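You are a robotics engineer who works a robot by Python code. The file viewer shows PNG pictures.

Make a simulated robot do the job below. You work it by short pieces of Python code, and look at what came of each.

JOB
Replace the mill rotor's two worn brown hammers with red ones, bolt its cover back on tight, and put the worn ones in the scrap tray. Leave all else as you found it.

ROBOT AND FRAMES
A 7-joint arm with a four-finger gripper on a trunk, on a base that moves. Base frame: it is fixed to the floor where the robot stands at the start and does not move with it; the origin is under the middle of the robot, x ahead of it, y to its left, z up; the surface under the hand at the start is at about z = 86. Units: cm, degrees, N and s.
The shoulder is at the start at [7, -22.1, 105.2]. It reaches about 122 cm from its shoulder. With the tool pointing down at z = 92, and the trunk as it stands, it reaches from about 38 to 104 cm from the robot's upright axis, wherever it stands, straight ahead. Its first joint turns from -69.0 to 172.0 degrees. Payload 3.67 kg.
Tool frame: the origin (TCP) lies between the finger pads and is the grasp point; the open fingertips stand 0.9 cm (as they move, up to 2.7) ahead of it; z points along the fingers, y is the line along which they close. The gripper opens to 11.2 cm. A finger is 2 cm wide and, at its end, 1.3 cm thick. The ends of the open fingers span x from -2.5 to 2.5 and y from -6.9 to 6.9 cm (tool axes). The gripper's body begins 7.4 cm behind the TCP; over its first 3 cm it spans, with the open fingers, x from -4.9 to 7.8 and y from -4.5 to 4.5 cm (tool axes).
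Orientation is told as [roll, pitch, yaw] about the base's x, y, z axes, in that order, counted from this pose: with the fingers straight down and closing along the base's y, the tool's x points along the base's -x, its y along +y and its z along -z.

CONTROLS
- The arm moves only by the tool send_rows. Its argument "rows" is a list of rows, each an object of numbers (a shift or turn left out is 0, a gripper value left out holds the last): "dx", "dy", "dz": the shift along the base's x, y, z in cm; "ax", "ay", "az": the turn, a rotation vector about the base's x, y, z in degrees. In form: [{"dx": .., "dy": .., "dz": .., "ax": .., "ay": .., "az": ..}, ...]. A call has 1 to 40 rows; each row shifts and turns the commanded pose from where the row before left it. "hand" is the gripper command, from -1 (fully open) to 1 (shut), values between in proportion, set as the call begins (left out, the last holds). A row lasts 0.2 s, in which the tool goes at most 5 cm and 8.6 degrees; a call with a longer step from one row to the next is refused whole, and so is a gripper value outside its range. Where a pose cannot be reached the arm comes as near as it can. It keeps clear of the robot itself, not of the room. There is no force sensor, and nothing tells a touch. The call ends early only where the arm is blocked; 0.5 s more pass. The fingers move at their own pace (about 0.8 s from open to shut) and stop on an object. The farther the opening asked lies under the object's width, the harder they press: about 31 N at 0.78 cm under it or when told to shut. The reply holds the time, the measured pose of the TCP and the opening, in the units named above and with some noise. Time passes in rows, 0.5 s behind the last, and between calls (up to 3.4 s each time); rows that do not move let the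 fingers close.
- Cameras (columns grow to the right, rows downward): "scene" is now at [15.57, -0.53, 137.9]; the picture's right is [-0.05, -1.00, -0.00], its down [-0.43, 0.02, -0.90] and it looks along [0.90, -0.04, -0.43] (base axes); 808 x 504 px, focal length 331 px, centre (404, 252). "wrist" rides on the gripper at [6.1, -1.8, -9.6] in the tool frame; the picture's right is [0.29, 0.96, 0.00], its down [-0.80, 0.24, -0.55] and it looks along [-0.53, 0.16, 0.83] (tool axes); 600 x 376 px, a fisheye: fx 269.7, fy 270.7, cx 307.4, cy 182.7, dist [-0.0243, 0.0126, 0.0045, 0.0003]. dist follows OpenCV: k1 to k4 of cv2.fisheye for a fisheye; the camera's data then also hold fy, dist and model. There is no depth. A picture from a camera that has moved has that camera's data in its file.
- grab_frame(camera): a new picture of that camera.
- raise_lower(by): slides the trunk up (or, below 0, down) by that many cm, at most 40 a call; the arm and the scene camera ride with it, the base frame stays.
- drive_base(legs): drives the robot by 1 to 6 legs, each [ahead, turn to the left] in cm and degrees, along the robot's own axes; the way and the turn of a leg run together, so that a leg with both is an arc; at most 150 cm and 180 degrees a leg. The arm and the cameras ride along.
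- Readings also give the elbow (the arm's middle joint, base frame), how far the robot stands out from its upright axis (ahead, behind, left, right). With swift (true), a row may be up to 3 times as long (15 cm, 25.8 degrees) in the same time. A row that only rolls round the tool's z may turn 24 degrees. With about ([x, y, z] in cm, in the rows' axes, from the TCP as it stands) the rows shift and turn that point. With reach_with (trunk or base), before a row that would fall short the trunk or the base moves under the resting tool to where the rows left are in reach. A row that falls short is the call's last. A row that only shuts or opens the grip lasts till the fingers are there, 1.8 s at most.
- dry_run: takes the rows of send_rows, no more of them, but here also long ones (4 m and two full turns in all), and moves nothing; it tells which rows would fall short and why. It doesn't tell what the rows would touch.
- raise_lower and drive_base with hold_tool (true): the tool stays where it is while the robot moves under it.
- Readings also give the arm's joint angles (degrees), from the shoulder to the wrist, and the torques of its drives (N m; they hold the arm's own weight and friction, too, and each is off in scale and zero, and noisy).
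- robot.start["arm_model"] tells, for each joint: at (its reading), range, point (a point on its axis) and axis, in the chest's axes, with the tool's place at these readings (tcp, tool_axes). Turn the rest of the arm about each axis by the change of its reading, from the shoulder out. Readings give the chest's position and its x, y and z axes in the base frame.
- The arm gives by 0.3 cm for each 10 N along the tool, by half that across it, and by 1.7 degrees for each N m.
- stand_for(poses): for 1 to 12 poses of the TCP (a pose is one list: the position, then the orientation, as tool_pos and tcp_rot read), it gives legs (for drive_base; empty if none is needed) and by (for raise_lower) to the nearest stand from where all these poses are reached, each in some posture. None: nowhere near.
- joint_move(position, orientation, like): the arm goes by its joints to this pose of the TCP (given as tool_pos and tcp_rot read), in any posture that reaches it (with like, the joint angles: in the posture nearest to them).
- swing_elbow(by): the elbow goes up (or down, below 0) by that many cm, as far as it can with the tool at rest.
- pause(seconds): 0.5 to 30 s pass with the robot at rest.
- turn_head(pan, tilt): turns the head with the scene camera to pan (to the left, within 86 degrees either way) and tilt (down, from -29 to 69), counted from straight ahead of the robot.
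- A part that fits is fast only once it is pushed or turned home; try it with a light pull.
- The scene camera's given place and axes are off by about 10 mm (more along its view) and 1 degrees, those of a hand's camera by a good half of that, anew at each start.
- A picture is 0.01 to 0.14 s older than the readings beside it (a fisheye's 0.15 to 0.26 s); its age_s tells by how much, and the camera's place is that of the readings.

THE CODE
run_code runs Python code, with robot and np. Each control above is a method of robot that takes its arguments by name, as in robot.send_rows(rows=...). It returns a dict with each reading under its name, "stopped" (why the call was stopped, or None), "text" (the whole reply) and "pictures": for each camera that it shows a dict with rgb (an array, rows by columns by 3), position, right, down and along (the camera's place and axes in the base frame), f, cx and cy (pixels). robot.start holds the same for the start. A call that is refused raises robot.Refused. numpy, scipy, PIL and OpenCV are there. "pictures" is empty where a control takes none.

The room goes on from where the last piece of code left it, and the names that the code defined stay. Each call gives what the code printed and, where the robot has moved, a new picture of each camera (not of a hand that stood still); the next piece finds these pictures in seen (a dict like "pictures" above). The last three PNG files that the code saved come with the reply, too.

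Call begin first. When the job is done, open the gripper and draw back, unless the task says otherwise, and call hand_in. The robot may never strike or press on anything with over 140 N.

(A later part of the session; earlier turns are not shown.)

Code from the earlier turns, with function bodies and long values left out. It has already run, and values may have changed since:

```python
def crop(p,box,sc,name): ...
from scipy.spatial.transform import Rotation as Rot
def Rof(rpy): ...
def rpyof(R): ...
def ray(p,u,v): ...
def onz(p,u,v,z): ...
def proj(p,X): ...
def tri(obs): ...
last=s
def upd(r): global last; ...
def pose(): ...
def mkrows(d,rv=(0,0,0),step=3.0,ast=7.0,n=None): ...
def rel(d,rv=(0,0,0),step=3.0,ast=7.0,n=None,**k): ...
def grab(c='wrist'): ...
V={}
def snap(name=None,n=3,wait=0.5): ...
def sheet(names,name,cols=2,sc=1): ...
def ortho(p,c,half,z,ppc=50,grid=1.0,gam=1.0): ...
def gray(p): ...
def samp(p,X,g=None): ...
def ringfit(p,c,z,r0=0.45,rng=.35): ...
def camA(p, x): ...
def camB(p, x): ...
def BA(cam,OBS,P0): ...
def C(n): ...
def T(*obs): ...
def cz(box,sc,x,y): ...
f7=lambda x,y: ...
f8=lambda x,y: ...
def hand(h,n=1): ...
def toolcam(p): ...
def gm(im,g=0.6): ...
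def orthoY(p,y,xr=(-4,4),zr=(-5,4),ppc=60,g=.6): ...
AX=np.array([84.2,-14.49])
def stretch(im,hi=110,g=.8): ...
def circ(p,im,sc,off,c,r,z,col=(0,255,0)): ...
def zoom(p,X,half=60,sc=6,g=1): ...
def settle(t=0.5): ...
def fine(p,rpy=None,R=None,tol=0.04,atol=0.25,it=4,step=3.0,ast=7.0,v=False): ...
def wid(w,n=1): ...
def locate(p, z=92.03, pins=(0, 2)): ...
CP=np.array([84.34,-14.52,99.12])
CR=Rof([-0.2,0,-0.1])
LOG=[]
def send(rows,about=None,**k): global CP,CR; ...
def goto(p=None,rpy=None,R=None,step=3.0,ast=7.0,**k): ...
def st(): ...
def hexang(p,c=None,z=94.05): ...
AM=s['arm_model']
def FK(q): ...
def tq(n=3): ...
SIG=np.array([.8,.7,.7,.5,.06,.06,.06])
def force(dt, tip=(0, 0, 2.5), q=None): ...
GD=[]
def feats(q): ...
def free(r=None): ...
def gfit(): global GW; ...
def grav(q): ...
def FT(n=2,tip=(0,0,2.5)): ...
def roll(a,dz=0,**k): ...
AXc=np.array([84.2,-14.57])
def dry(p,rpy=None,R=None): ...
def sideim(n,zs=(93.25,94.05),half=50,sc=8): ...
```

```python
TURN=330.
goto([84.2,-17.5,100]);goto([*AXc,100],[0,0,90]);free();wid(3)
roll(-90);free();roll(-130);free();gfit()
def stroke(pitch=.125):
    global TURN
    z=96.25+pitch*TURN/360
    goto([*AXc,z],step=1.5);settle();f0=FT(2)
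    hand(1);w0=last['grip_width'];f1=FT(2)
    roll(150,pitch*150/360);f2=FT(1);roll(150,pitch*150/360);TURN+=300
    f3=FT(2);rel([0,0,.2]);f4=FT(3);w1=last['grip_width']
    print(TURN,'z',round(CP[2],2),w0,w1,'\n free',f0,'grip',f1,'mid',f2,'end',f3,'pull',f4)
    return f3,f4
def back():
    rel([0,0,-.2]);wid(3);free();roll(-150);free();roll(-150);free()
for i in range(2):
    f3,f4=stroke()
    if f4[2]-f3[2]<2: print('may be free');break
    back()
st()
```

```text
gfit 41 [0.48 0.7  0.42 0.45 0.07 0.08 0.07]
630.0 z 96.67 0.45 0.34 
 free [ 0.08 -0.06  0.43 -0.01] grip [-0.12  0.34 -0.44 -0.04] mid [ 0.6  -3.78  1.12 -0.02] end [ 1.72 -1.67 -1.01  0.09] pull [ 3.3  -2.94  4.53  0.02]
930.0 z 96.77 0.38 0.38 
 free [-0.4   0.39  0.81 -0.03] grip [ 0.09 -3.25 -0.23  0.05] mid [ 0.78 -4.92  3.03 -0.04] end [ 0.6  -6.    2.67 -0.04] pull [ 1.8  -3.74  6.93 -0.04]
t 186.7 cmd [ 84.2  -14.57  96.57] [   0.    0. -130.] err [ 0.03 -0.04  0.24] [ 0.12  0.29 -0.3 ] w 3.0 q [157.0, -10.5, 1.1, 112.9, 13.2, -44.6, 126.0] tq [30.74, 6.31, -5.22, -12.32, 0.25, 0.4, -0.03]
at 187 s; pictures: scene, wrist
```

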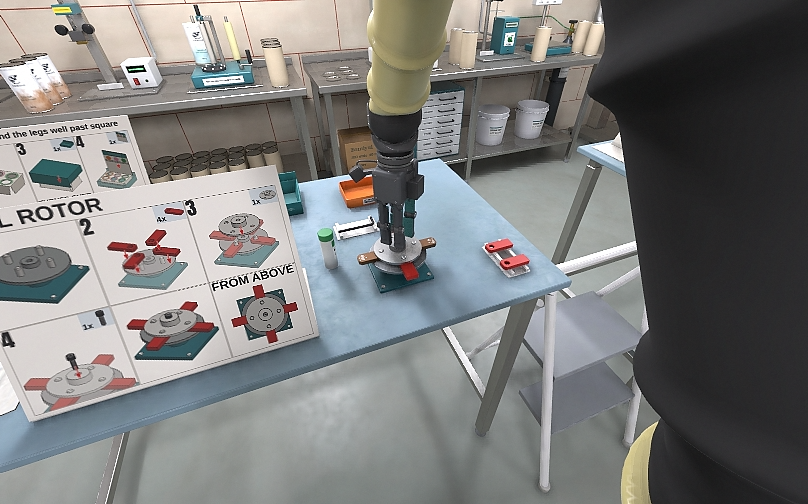

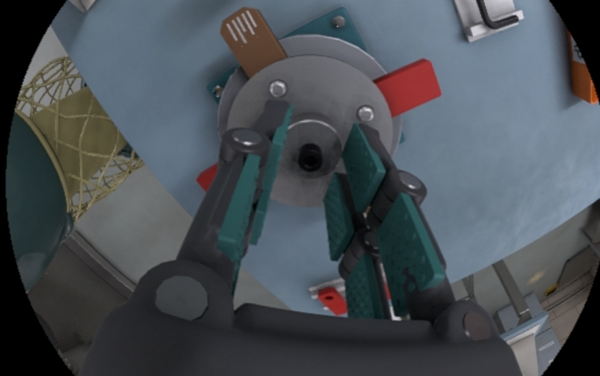

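```python
AXc=np.array([84.18,-14.49])
f3,f4=stroke()
def side(nm):
    rel([0,0,4]);goto(None,[0,0,90],ast=8);hand(-1);free()
    goto([84.2,-17.5,100],[0,-45,90]);free();goto([84.2,-17.5,96.5]);free();snap(nm);free()
def unside():
    goto([84.2,-17.5,100]);goto([*AXc,100],[0,0,90]);free();wid(3)
if f4[2]-f3[2]>2:
    rel([0,0,-.2]);wid(3);side('h1')
    sheet([sideim('h0'),sideim('h1')],'a.png')
```

```text
1230.0 z 96.88 0.4 0.38 
 free [ 0.08 -0.17  0.16 -0.05] grip [-1.26 -2.06 -0.65 -0.04] mid [ 2.26  0.47  5.06 -0.14] end [ 2.94 -0.8   3.76 -0.05] pull [ 2.84 -0.76  9.21 -0.07]
at 205 s; pictures: scene, wrist, a.png
```

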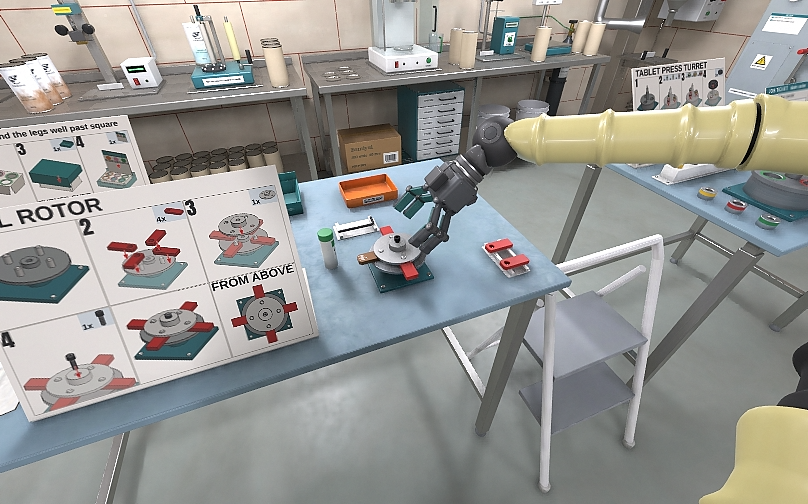

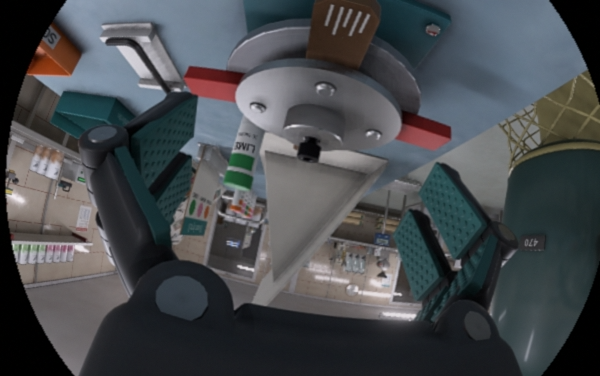

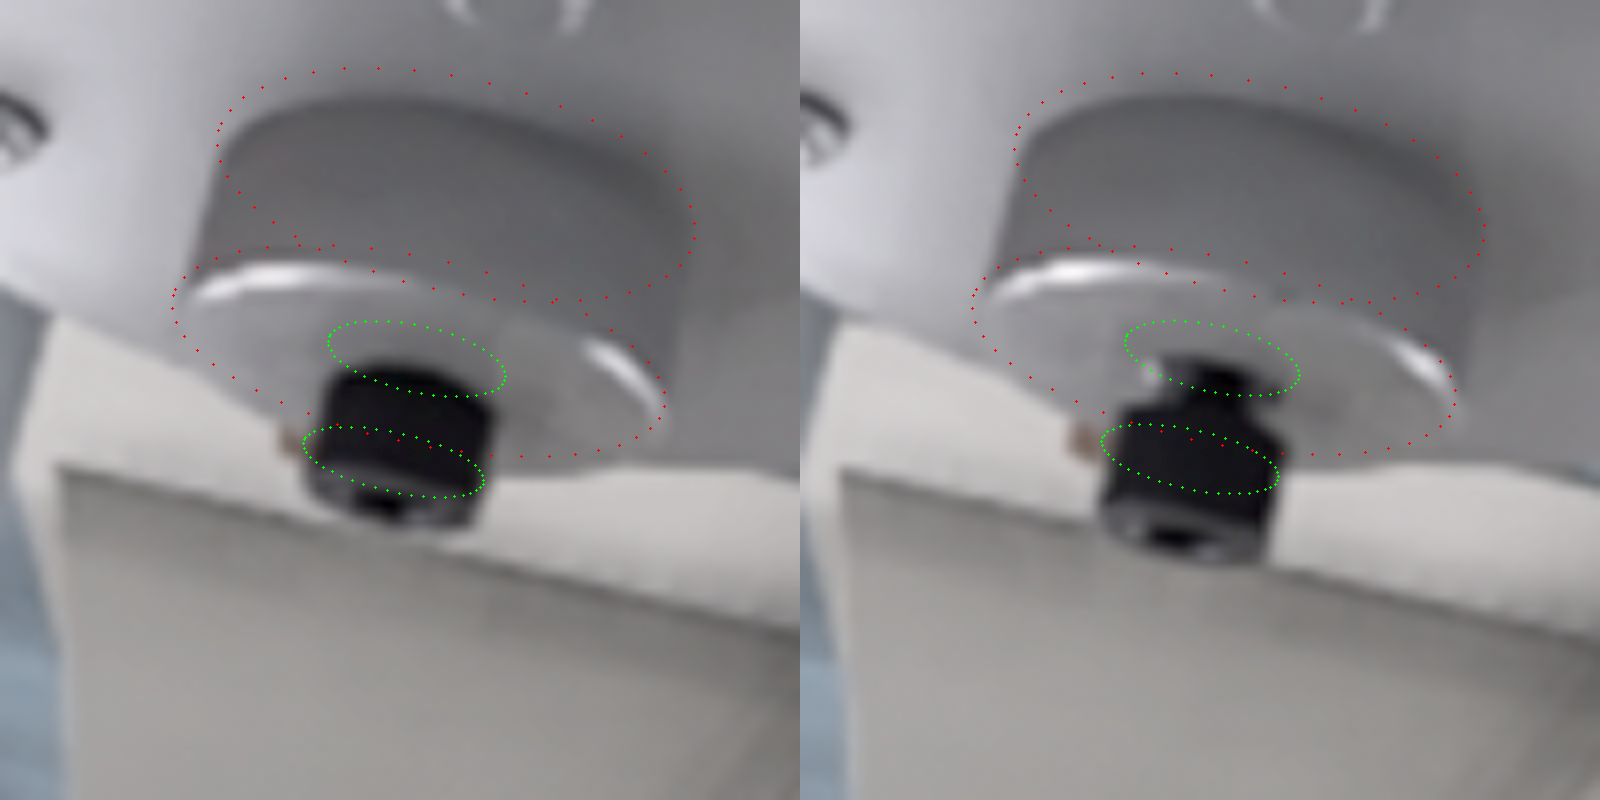

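```python
print(np.array(LOG[-12:]).mean(0),np.array(LOG[-60:-40]).mean(0))
unside();roll(-90);roll(-130);free();gfit()
for i in range(3):
    f3,f4=stroke()
    if f4[2]-f3[2]<2 or f4[2]<2: print('may be free');break
    AXc=AXc-f3[:2]/100
    back()
st();print(AXc)
```

```text
[0.01 0.01 0.22 0.08 0.05 0.13] [ 0.02  0.03  0.01  0.08 -0.03 -0.02]
gfit 53 [0.48 0.67 0.4  0.47 0.07 0.07 0.06]
1530.0 z 96.98 0.42 0.42 
 free [-0.07 -0.22  0.48 -0.  ] grip [ 0.37  3.72  0.74 -0.01] mid [ 2.37  3.1   2.24 -0.05] end [-0.19 -0.19 -0.96 -0.02] pull [ 0.08 -0.23 -0.   -0.01]
may be free
t 223.9 cmd [ 84.18 -14.49  96.98] [  0.   0. 170.] err [0.11 0.03 0.31] [0.02 0.1  0.2 ] w 0.42 q [132.9, 38.5, 52.6, 112.7, -61.7, -72.2, -111.4] tq [35.7, -10.93, 15.19, -7.9, 0.29, 0.36, 0.06]
[ 84.18 -14.49]
at 224 s; pictures: scene, wrist
```

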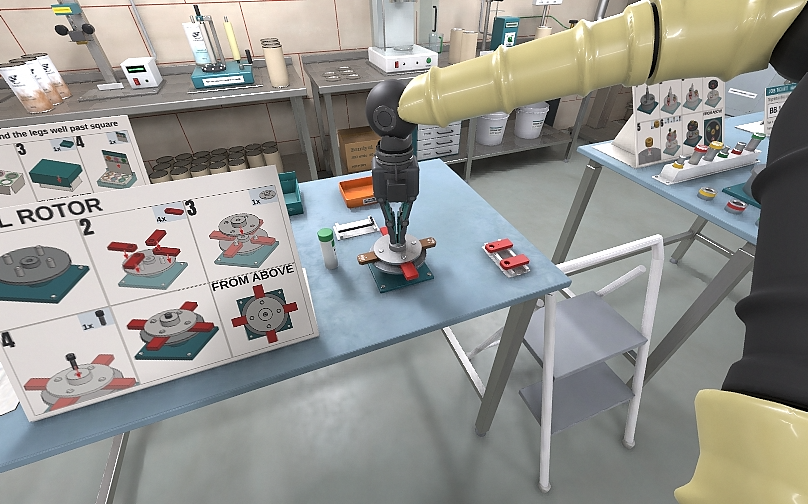

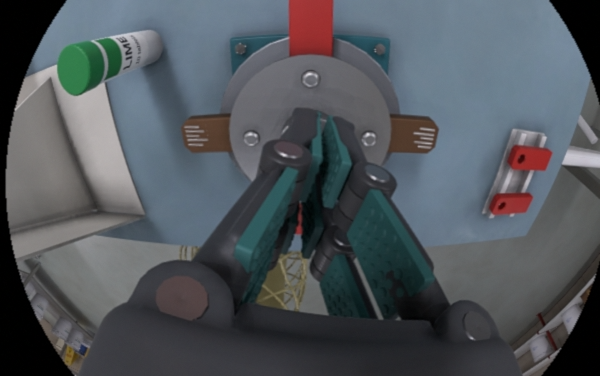

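```python
def resync(n=8):
    global CP,CR
    e=np.array(LOG[-n:]).mean(0);CP=CP+e[:3];CR=Rot.from_rotvec(e[3:],degrees=True).as_matrix()@CR
    for l in LOG[-n:]: l-=e
    print('resync',e)
print(np.array(LOG[-8:]))
CP[2]+=.25
rel([0,0,.3]);print(FT(3),last['grip_width'])
rel([0,0,.3]);print(FT(3),last['grip_width'])
roll(-80);print(FT(3))
rel([0,0,-.6],step=.3);print(FT(3))
wid(3);st()
side('h2');sheet([sideim('h1'),sideim('h2')],'a.png')
```

```text
[[-0.01  0.02  0.3   0.3  -0.07  0.03]
 [-0.03  0.17  0.36  0.3  -0.2  -0.  ]
 [-0.03 -0.11  0.28  0.3  -0.2   0.  ]
 [ 0.02  0.    0.26  0.06  0.08 -0.1 ]
 [ 0.09  0.1   0.16  0.13  0.15  0.2 ]
 [ 0.11  0.05  0.25 -0.12 -0.26  0.3 ]
 [ 0.13  0.05  0.28  0.02  0.1   0.3 ]
 [ 0.11  0.03  0.33  0.02  0.1   0.2 ]]
[-0.46 -0.19  0.05 -0.02] 0.42
[ 0.06 -0.29 -0.46 -0.05] 0.42
[-0.19  0.08  0.25  0.05]
[ 0.11 -0.07  0.31 -0.01]
t 231.9 cmd [ 84.18 -14.49  97.23] [ 0.  0. 90.] err [0.07 0.   0.16] [ 0.4 -0.  -0.1] w 2.99 q [142.1, 31.6, 39.7, 112.8, -52.6, -62.7, -37.8] tq [35.26, -10.9, 12.62, -9.28, 0.23, 0.31, -0.13]
at 237 s; pictures: scene, wrist, a.png
```

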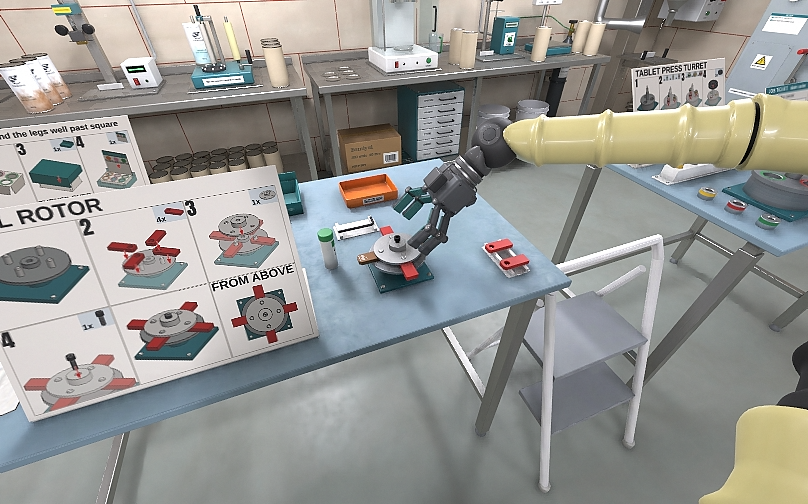

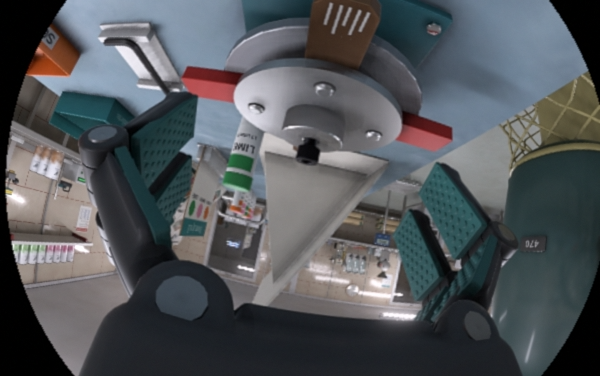

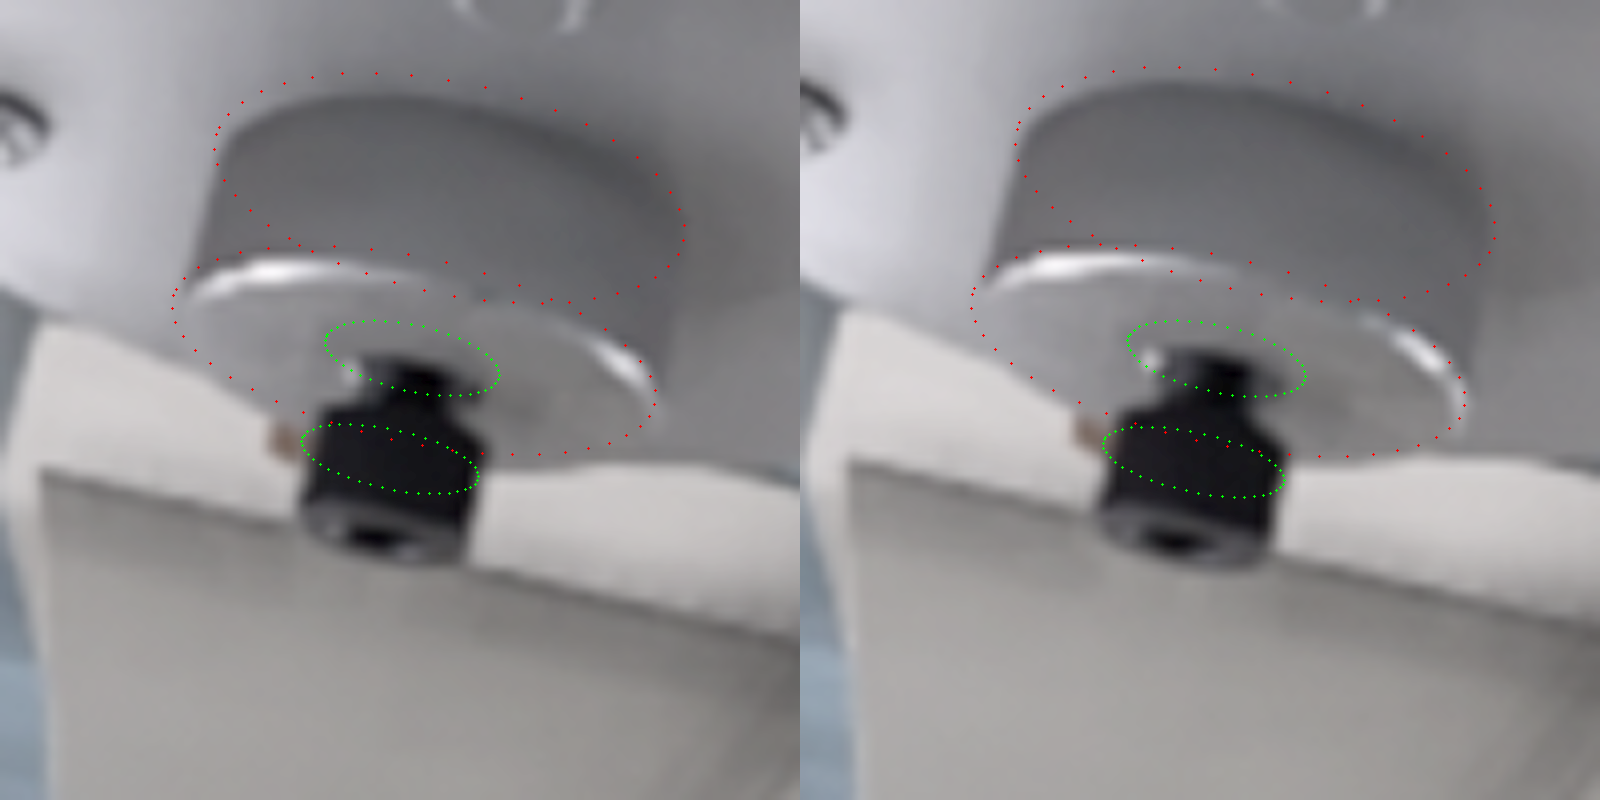

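```python
goto([84.2,-17.5,100]);goto([*AXc,100],[0,0,90]);free();wid(5.2)
goto([*AXc,100],[0,0,6.5]);free();snap('k0');free()
goto([*AXc,97.5]);free();goto([*AXc,95.05],step=1);snap('k1');free();gfit();st();print(np.array(LOG[-5:]))
print(FT(3))
wid(3.2);print(last['grip_width'],FT(3))
hand(1);print(last['grip_width'],FT(3));snap('k2')
for i in range(4):
    rel([0,0,.2]);f=FT(3);print(CP,f,last['grip_width'])
    if f[2]>9: break
snap('k3')
sheet(['k0','k1','k2','k3'],'a.png',2,1.3)
```

```text
gfit 62 [0.47 0.65 0.4  0.45 0.07 0.07 0.06]
t 247.6 cmd [ 84.18 -14.49  95.05] [-0.   0.   6.5] err [-0.11 -0.07  0.03] [ 0.22 -0.18  0.1 ] w 5.21 q [149.9, 17.6, 23.3, 113.8, -35.8, -48.5, 31.8] tq [33.24, -6.1, 7.33, -10.46, 0.33, 0.31, 0.0]
[[ 0.06 -0.12  0.11  0.1  -0.14 -0.04]
 [ 0.06  0.17  0.04  0.3  -0.   -0.1 ]
 [ 0.07  0.12  0.13  0.16 -0.49 -0.1 ]
 [-0.07  0.    0.16  0.22 -0.18  0.1 ]
 [-0.08 -0.07  0.04  0.22 -0.18  0.1 ]]
[-0.21  0.29 -0.09 -0.  ]
3.49 [ 0.5  -1.39  0.17  0.02]
3.49 [ 0.52 -1.02  0.03  0.03]
[ 84.18 -14.49  95.25] [ 0.55 -1.35  5.02  0.01] 3.49
[ 84.18 -14.49  95.45] [ 1.   -1.14  3.83 -0.02] 3.49
[ 84.18 -14.49  95.65] [ 1.57  0.44  4.65 -0.01] 3.49
[ 84.18 -14.49  95.85] [ 1.18  0.41  6.31 -0.02] 3.49
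at 259 s; pictures: scene, wrist, a.png
```

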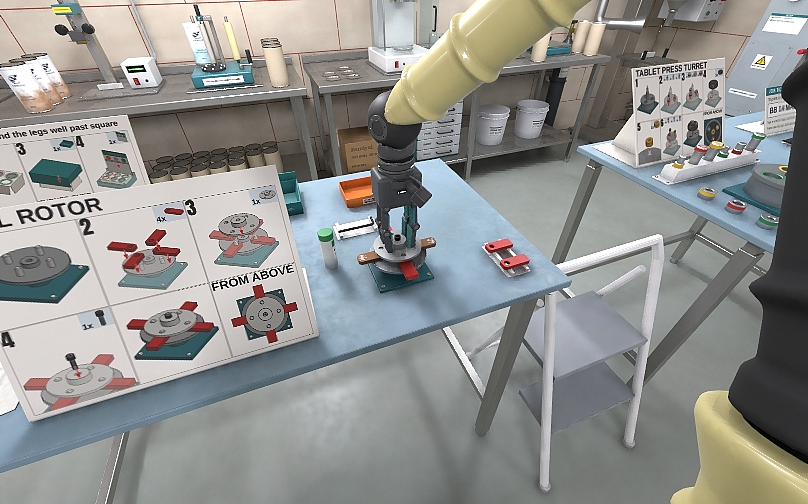

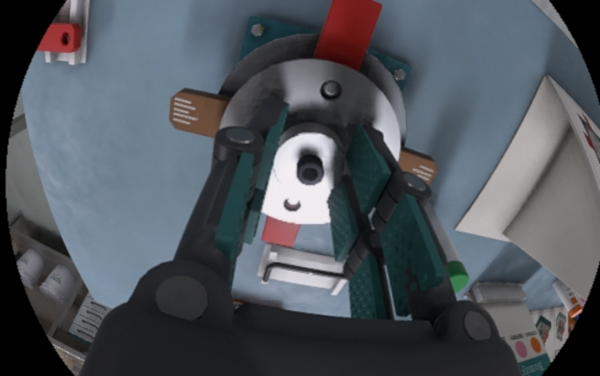

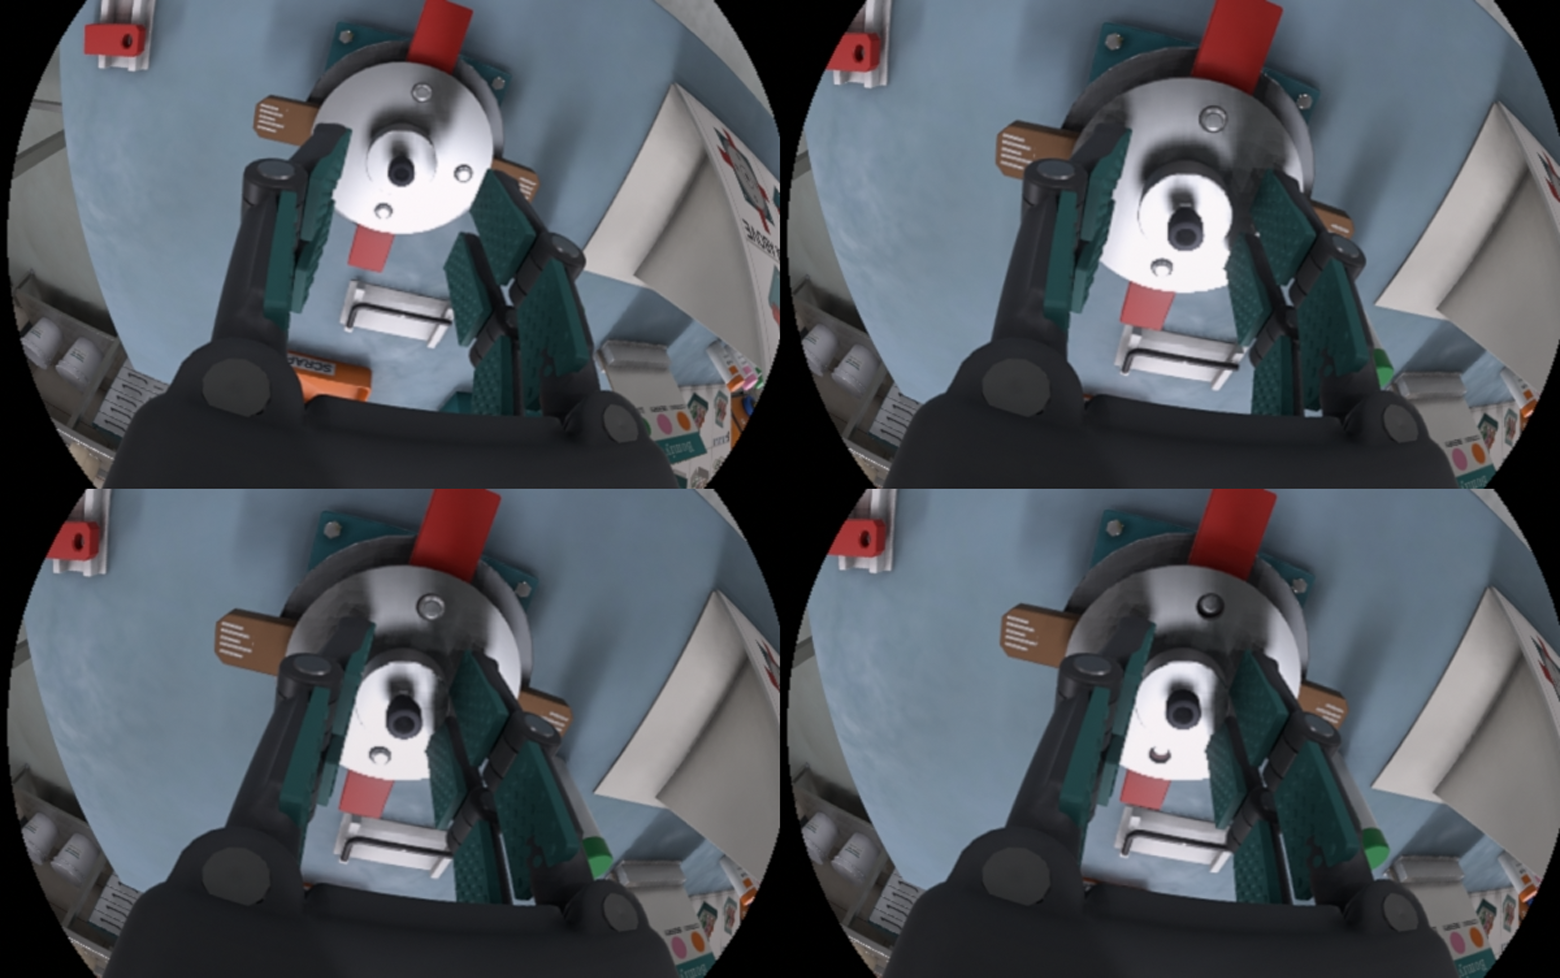

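```python
for i in range(5):
    rel([0,0,.15]);f=FT(3);print(CP,f,last['grip_width'])
    if f[2]>11: break
snap('k4')
sheet([gm(V[n]['rgb'][20:260,190:440],.8) for n in ['k3','k4']],'a.png',2,3)
```

```text
[ 84.18 -14.49  96.  ] [0.03 0.27 4.13 0.03] 3.49
[ 84.18 -14.49  96.15] [-0.1   0.04  4.3  -0.05] 3.49
[ 84.18 -14.49  96.3 ] [0.16 0.06 3.34 0.01] 3.49
[ 84.18 -14.49  96.45] [-0.21  0.1   4.4   0.01] 3.49
[ 84.18 -14.49  96.6 ] [ 0.08  0.01  4.13 -0.05] 3.49
at 267 s; pictures: scene, wrist, a.png
```

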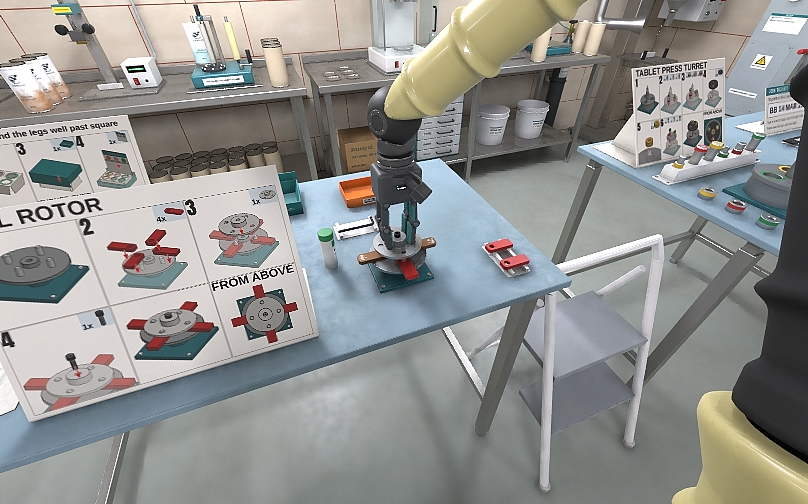

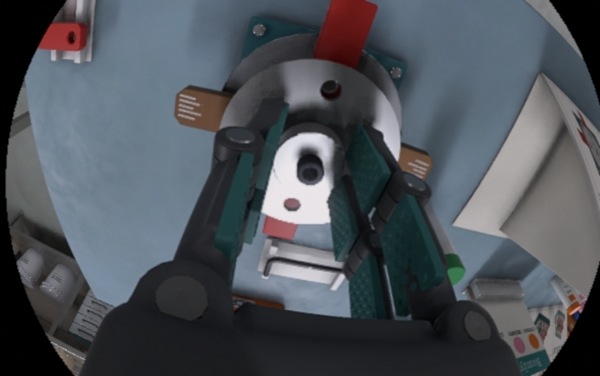

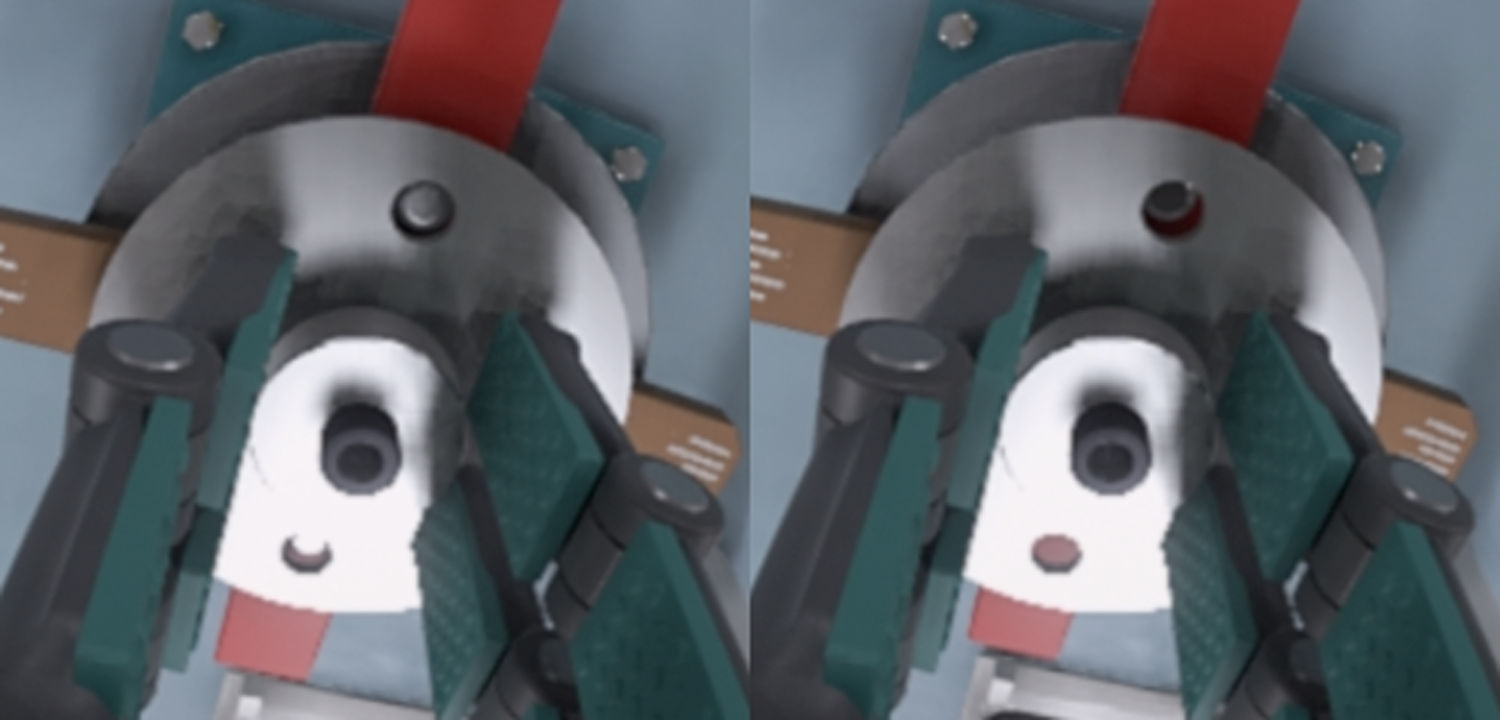

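```python
goto([*AXc,97.6],step=1);snap('k5')
goto([*AXc,101],step=1.5);snap('k6')
goto([93,-29,101],step=2);goto([93,-29,92.5],step=2);st();snap('k7');print(FT(3))
S=grab('scene');u,v=proj(S,CP)[0].astype(int);crop(S,(u-110,v-50,u+70,v+70),7,'a.png')
```

```text
t 273.4 cmd [ 93.  -29.   92.5] [-0.   0.   6.5] err [-0.07 -0.11  0.01] [ 0.21 -0.08  0.1 ] w 3.49 q [143.7, 26.6, 17.4, 101.6, -40.2, -53.3, 19.1] tq [39.94, -14.26, 10.8, -12.21, 0.22, 0.26, 0.12]
[-0.04  0.1   3.1  -0.02]
at 275 s; pictures: scene, wrist, a.png
```

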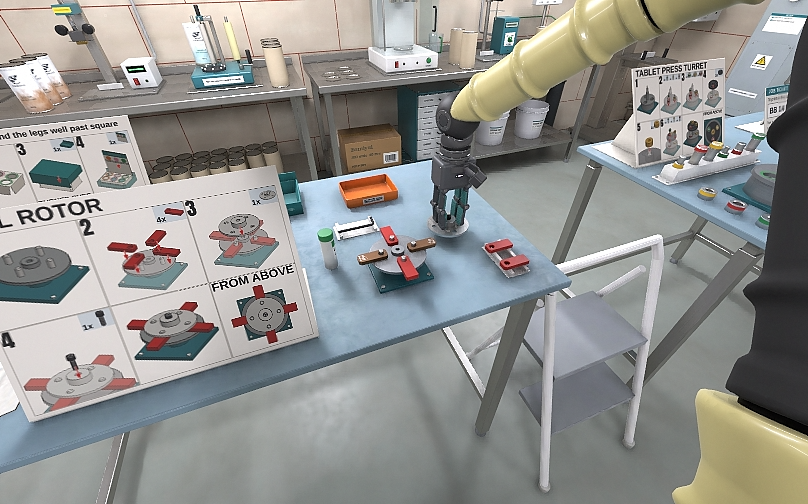

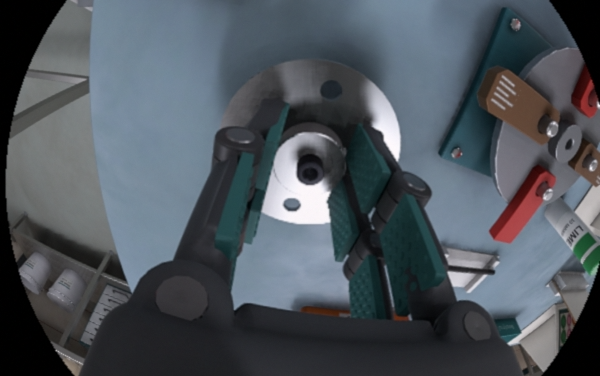

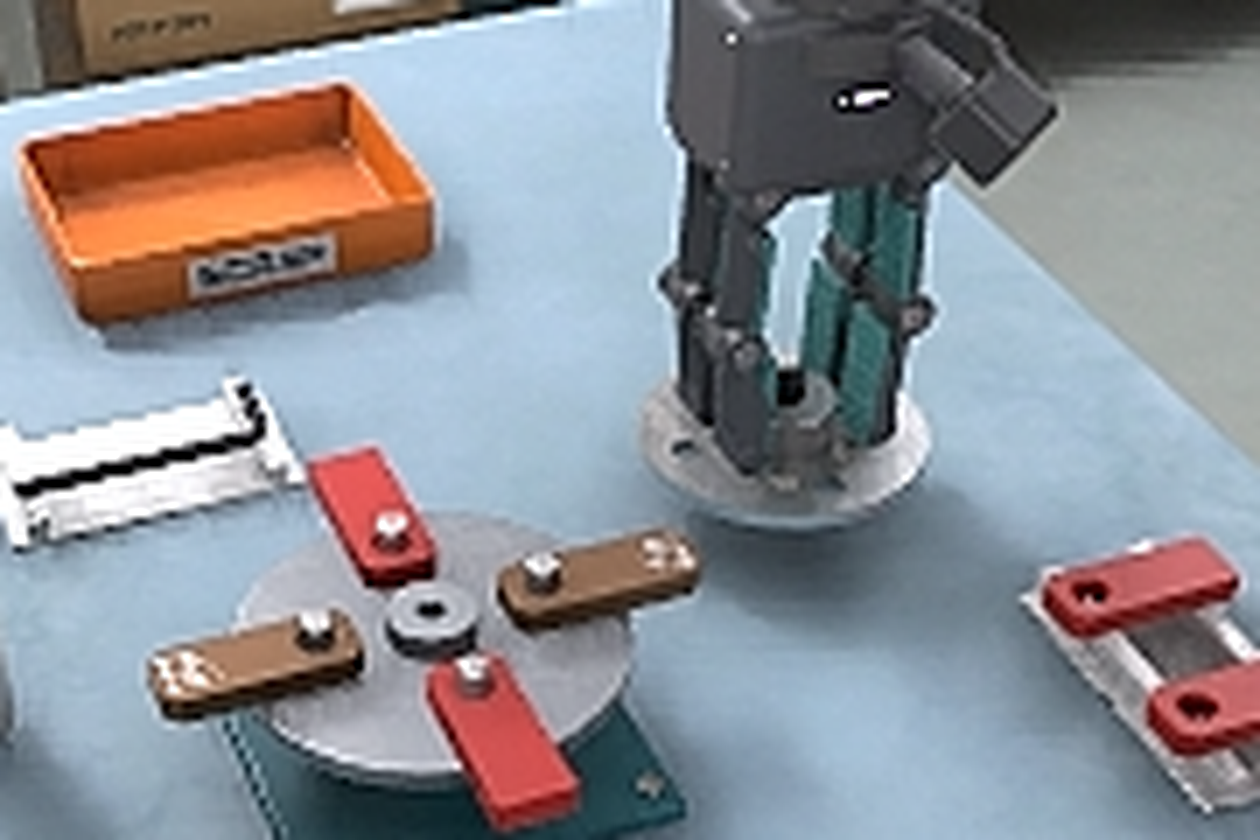

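```python
goto([93,-29,91.2],step=.7);ims=[]
for i in range(12):
    rel([0,0,-.2]);f=FT(2);print(CP,f)
    if i%2==0: ims.append(gm(snap(n=1,wait=0)['rgb'][110:230,250:370],.8))
    if f[2]<0: break
ims.append(gm(snap('k8',n=1,wait=0)['rgb'][110:230,250:370],.8))
sheet(ims,'a.png',4,3);st()
```

```text
[ 93. -29.  91.] [ 0.36 -0.02  2.67  0.02]
[ 93.  -29.   90.8] [ 0.06  0.07  3.51 -0.02]
[ 93.  -29.   90.6] [-0.06  0.11  3.26 -0.05]
[ 93.  -29.   90.4] [ 0.16 -0.16  3.69 -0.1 ]
[ 93.  -29.   90.2] [ 0.08 -0.11  2.77  0.03]
[ 93. -29.  90.] [ 0.2  -0.27  3.06 -0.04]
[ 93.  -29.   89.8] [ 0.25 -0.13  2.79 -0.  ]
[ 93.  -29.   89.6] [-0.2   0.52  1.63  0.06]
[ 93.  -29.   89.4] [ 0.83  0.07 -2.14 -0.05]
t 285.0 cmd [ 93.  -29.   89.4] [-0.   0.   6.5] err [-0.03  0.01  0.24] [ 0.11 -0.09  0.1 ] w 3.44 q [141.5, 26.3, 16.9, 102.0, -41.4, -50.8, 19.9] tq [37.51, -12.52, 8.54, -10.54, 0.35, 0.62, 0.03]
at 285 s; pictures: scene, wrist, a.png
```

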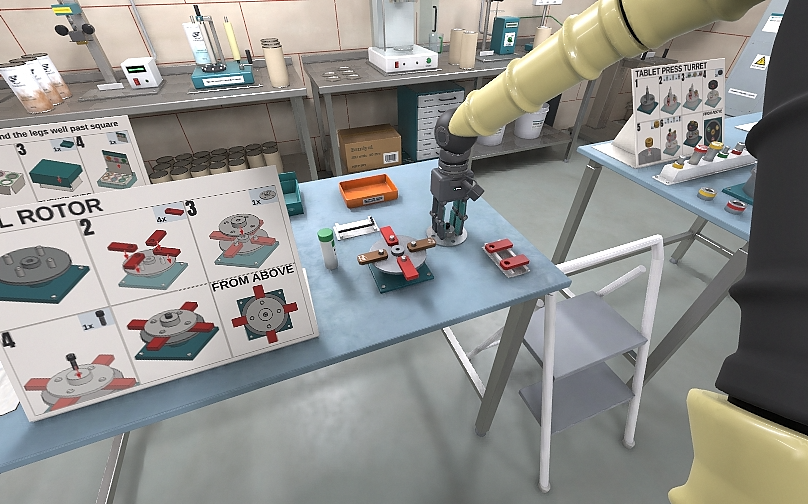

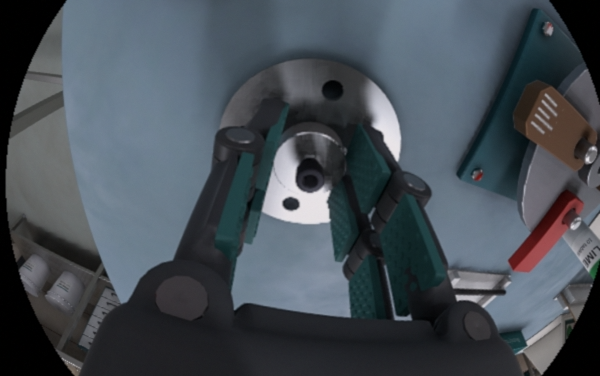

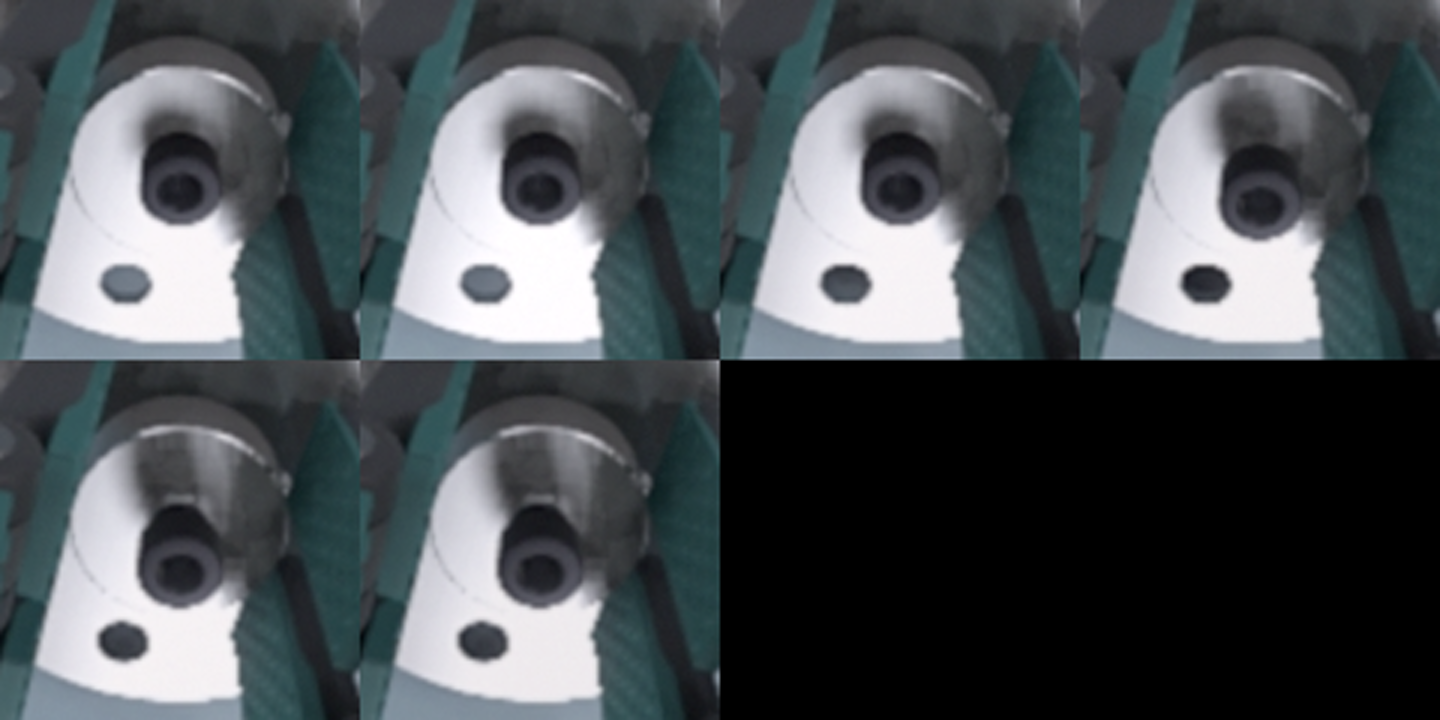

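```python
rel([0,0,.08]);wid(5.2);snap('k9');free();rel([0,0,3],step=1);free();goto([93,-29,99]);free();hand(-1)
for nm,pp,rpy in [('m0',[86,-14.5,99],[0,10,6.5]),('m1',[84,-17,98],[0,0,96.5]),('m2',[82,-38,96],[0,0,96.5]),('m3',[83,-39,96],[0,0,6.5]),('m4',[81,-41,96],[0,0,-83.5]),('m5',[84,-14,99],[0,0,-83.5]),('m6',[112,-15,101],[0,0,0])]:
    r=goto(pp,rpy);free()
    if r['stopped']: break
    snap(nm,n=2);free();st()
gfit()
sheet(['m%d'%i for i in range(7)],'a.png',2)
```

```text
t 291.8 cmd [ 86.  -14.5  99. ] [-0.  10.   6.5] err [-0.04 -0.07  0.12] [ 0.05 -0.4  -0.  ] w 11.19 q [147.1, 17.8, 26.2, 104.4, -29.5, -64.4, 26.7] tq [35.49, -5.16, 8.05, -11.94, 0.29, 0.14, -0.05]
t 295.3 cmd [ 84. -17.  98.] [ 0.   0.  96.5] err [ 0.1   0.14 -0.05] [ 0.11 -0.09  0.1 ] w 11.19 q [142.0, 35.1, 40.8, 113.2, -54.8, -65.6, -44.7] tq [33.38, -12.95, 12.97, -9.28, 0.11, 0.35, 0.0]
t 297.8 cmd [ 82. -38.  96.] [ 0.   0.  96.5] err [-0.06  0.16 -0.04] [0.09 0.11 0.1 ] w 11.19 q [150.2, 54.5, 28.3, 114.1, -63.9, -72.5, -58.9] tq [27.34, -27.35, 15.55, -7.21, 0.19, 0.28, -0.03]
t 301.3 cmd [ 83. -39.  96.] [-0.   0.   6.5] err [-0.02  0.05 -0.13] [ 0.1   0.01 -0.  ] w 11.19 q [155.7, 44.6, 15.4, 112.2, -54.3, -62.8, 22.8] tq [28.22, -26.0, 13.1, -8.42, 0.21, 0.35, -0.08]
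t 304.8 cmd [ 81. -41.  96.] [  0.    0.  -83.5] err [ 0.25  0.14 -0.16] [ 0.02 -0.2   0.3 ] w 11.19 q [161.0, 28.6, -2.1, 114.1, -35.5, -49.2, 95.9] tq [27.16, -21.38, 7.44, -10.71, 0.23, 0.29, -0.05]
t 307.7 cmd [ 84. -14.  99.] [  0.    0.  -83.5] err [ 0.36 -0.14 -0.  ] [-0.09 -0.11  0.3 ] w 11.19 q [155.0, 10.8, 18.3, 112.2, -23.2, -48.6, 111.6] tq [31.57, -2.46, 3.49, -11.35, 0.23, 0.46, -0.02]
t 311.0 cmd [112. -15. 101.] [ 0.  0. -0.] err [0.05 0.09 0.08] [ 0.1 -0.1  0.1] w 11.19 q [124.7, 14.8, 39.0, 62.5, -40.4, -76.7, 25.6] tq [50.58, -3.29, 9.81, -11.74, 0.06, 0.35, -0.02]
gfit 79 [0.46 0.61 0.43 0.46 0.07 0.07 0.06]
at 311 s; pictures: scene, wrist, a.png
```

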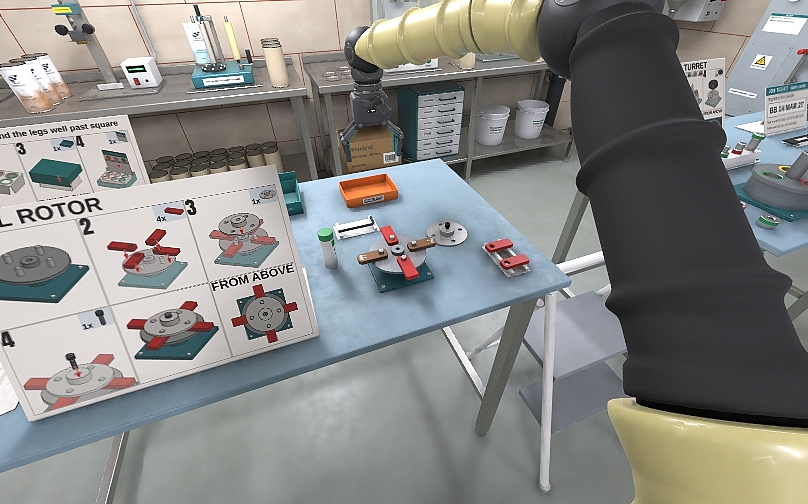

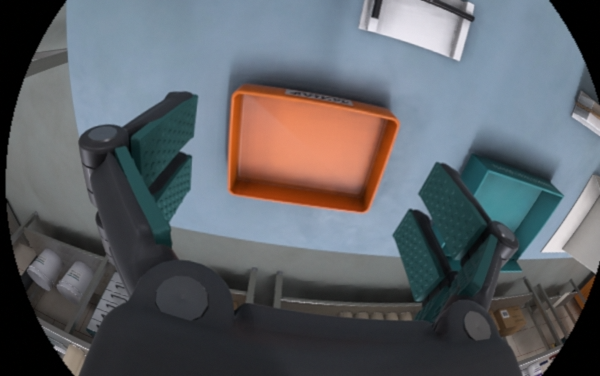

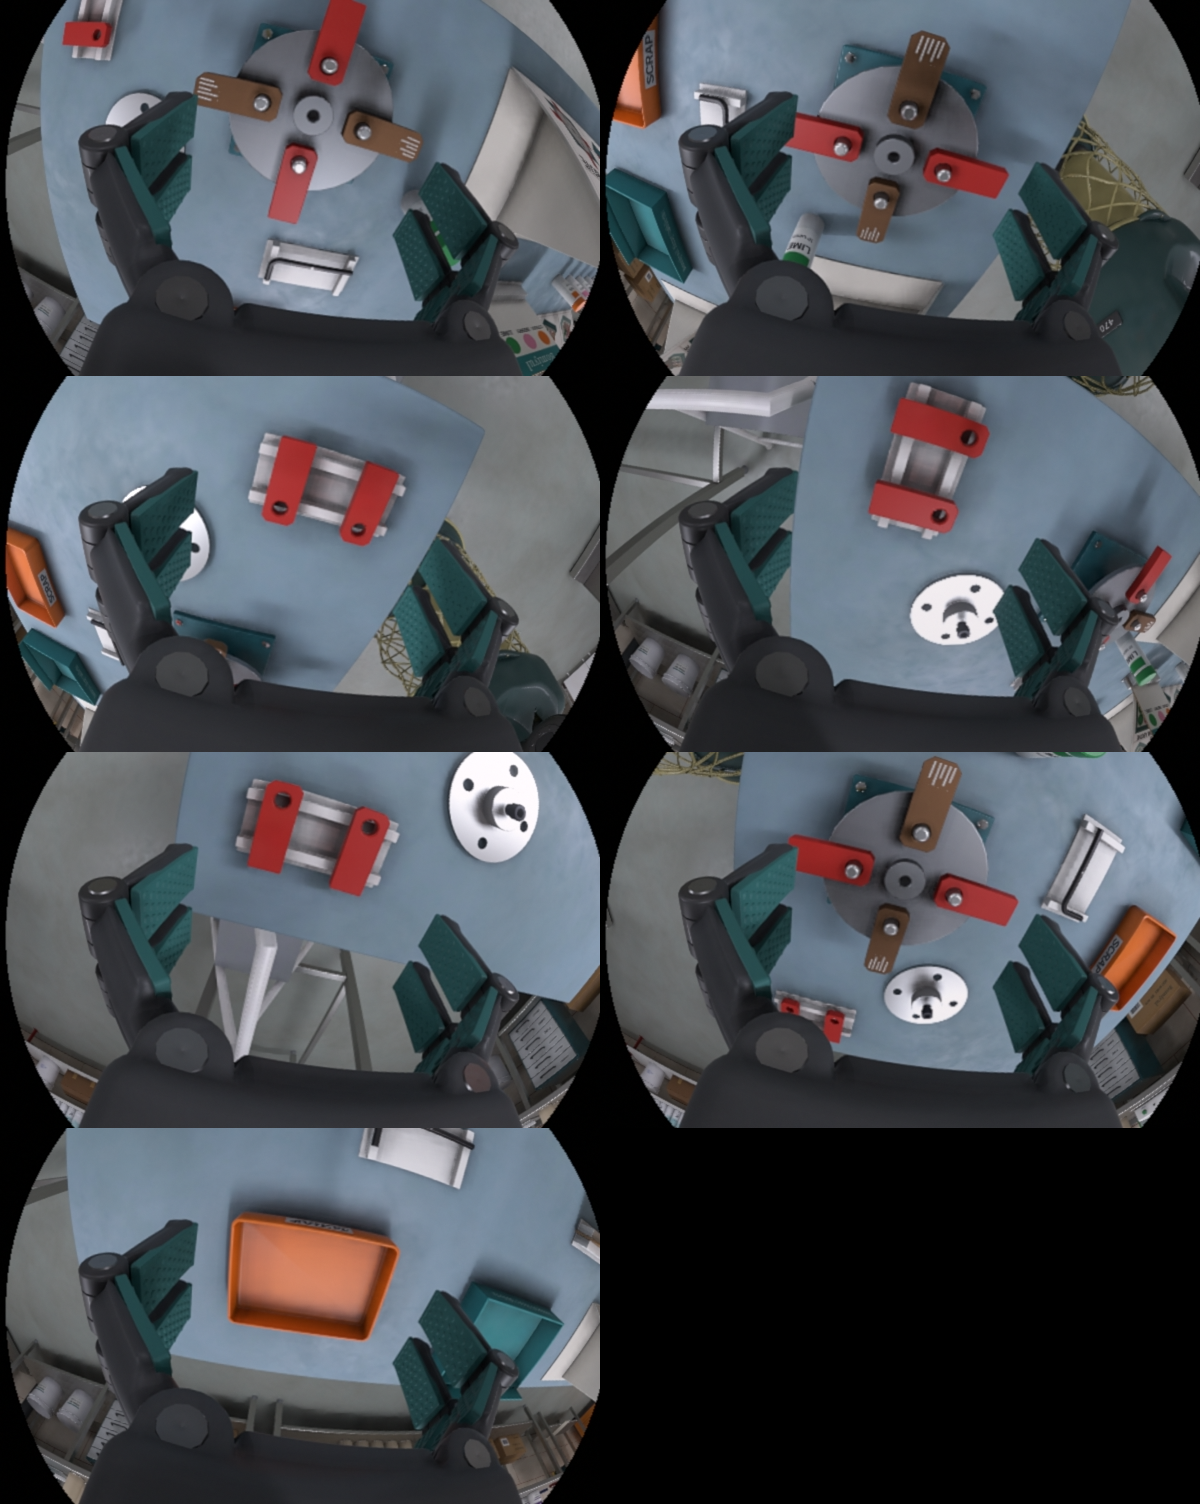

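```python
print('spare holes');T(('m2',280,131.5),('m3',339.5,140),('m4',369.5,75));T(('m2',357.5,153),('m3',369,61.5),('m4',282,49))
print('spare corners');T(('m2',282,60),('m3',270,138),('m4',361,143));T(('m2',317,68),('m3',278,106),('m4',330,134));T(('m2',371,84),('m3',291,53),('m4',279,120));T(('m2',399,95),('m3',299,23),('m4',248,113))
print('tray',[onz(C('m6'),u,v,89) for u,v in[(234,87),(399,118),(368,212),(228,193)]]);print(T(('m6',399,118),('d8',542,158)) if 0 else '')
print(T(('m6',233,89),('d7',162,204)) if 0 else '')
sheet([ortho(C(n),(81.5,-39.3),(6,5),88.0,48) for n in ['m2','m3','m4']],'a.png',3)
sheet([ortho(C(n),AX,(6,9.5),91.35,40) for n in ['m0','m1','m5']]+[ortho(C('m6'),(114,-15),(6*1.5,9.5*1.5),89,40/1.5,grid=2)],'b.png',2)
crop(V['k8'],(430,0,600,290),4,'c.png')
```

```text
spare holes
[ 83.52 -36.23  87.95] [array([-1.2, -0.2]), array([0.3, 0.9]), array([-2.2, -0.1])]
[ 77.61 -36.94  87.99] [array([-0.6, -0.5]), array([-0.3,  1.7]), array([-2.6, -0.5])]
spare corners
[ 85.29 -40.96  87.95] [array([-2.7,  0.7]), array([-0.3,  0.3]), array([-2.7,  0. ])]
[ 82.95 -41.3   87.73] [array([-2.3,  0.8]), array([-1.1,  0.8]), array([-2.8, -0.5])]
[ 79.18 -41.83  87.62] [array([-2.8,  0.4]), array([-0.9,  0.8]), array([-3.4,  0.1])]
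[ 77.03 -42.09  87.79] [array([-2.5,  0.2]), array([-0.1, -0.1]), array([-2.3,  0.8])]
tray [array([112.28, -21.3 ,  89.  ]), array([110.81,  -6.9 ,  89.  ]), array([121.45,  -5.41,  89.  ]), array([123.27, -20.19,  89.  ])]
at 311 s; pictures: a.png, b.png, c.png
```

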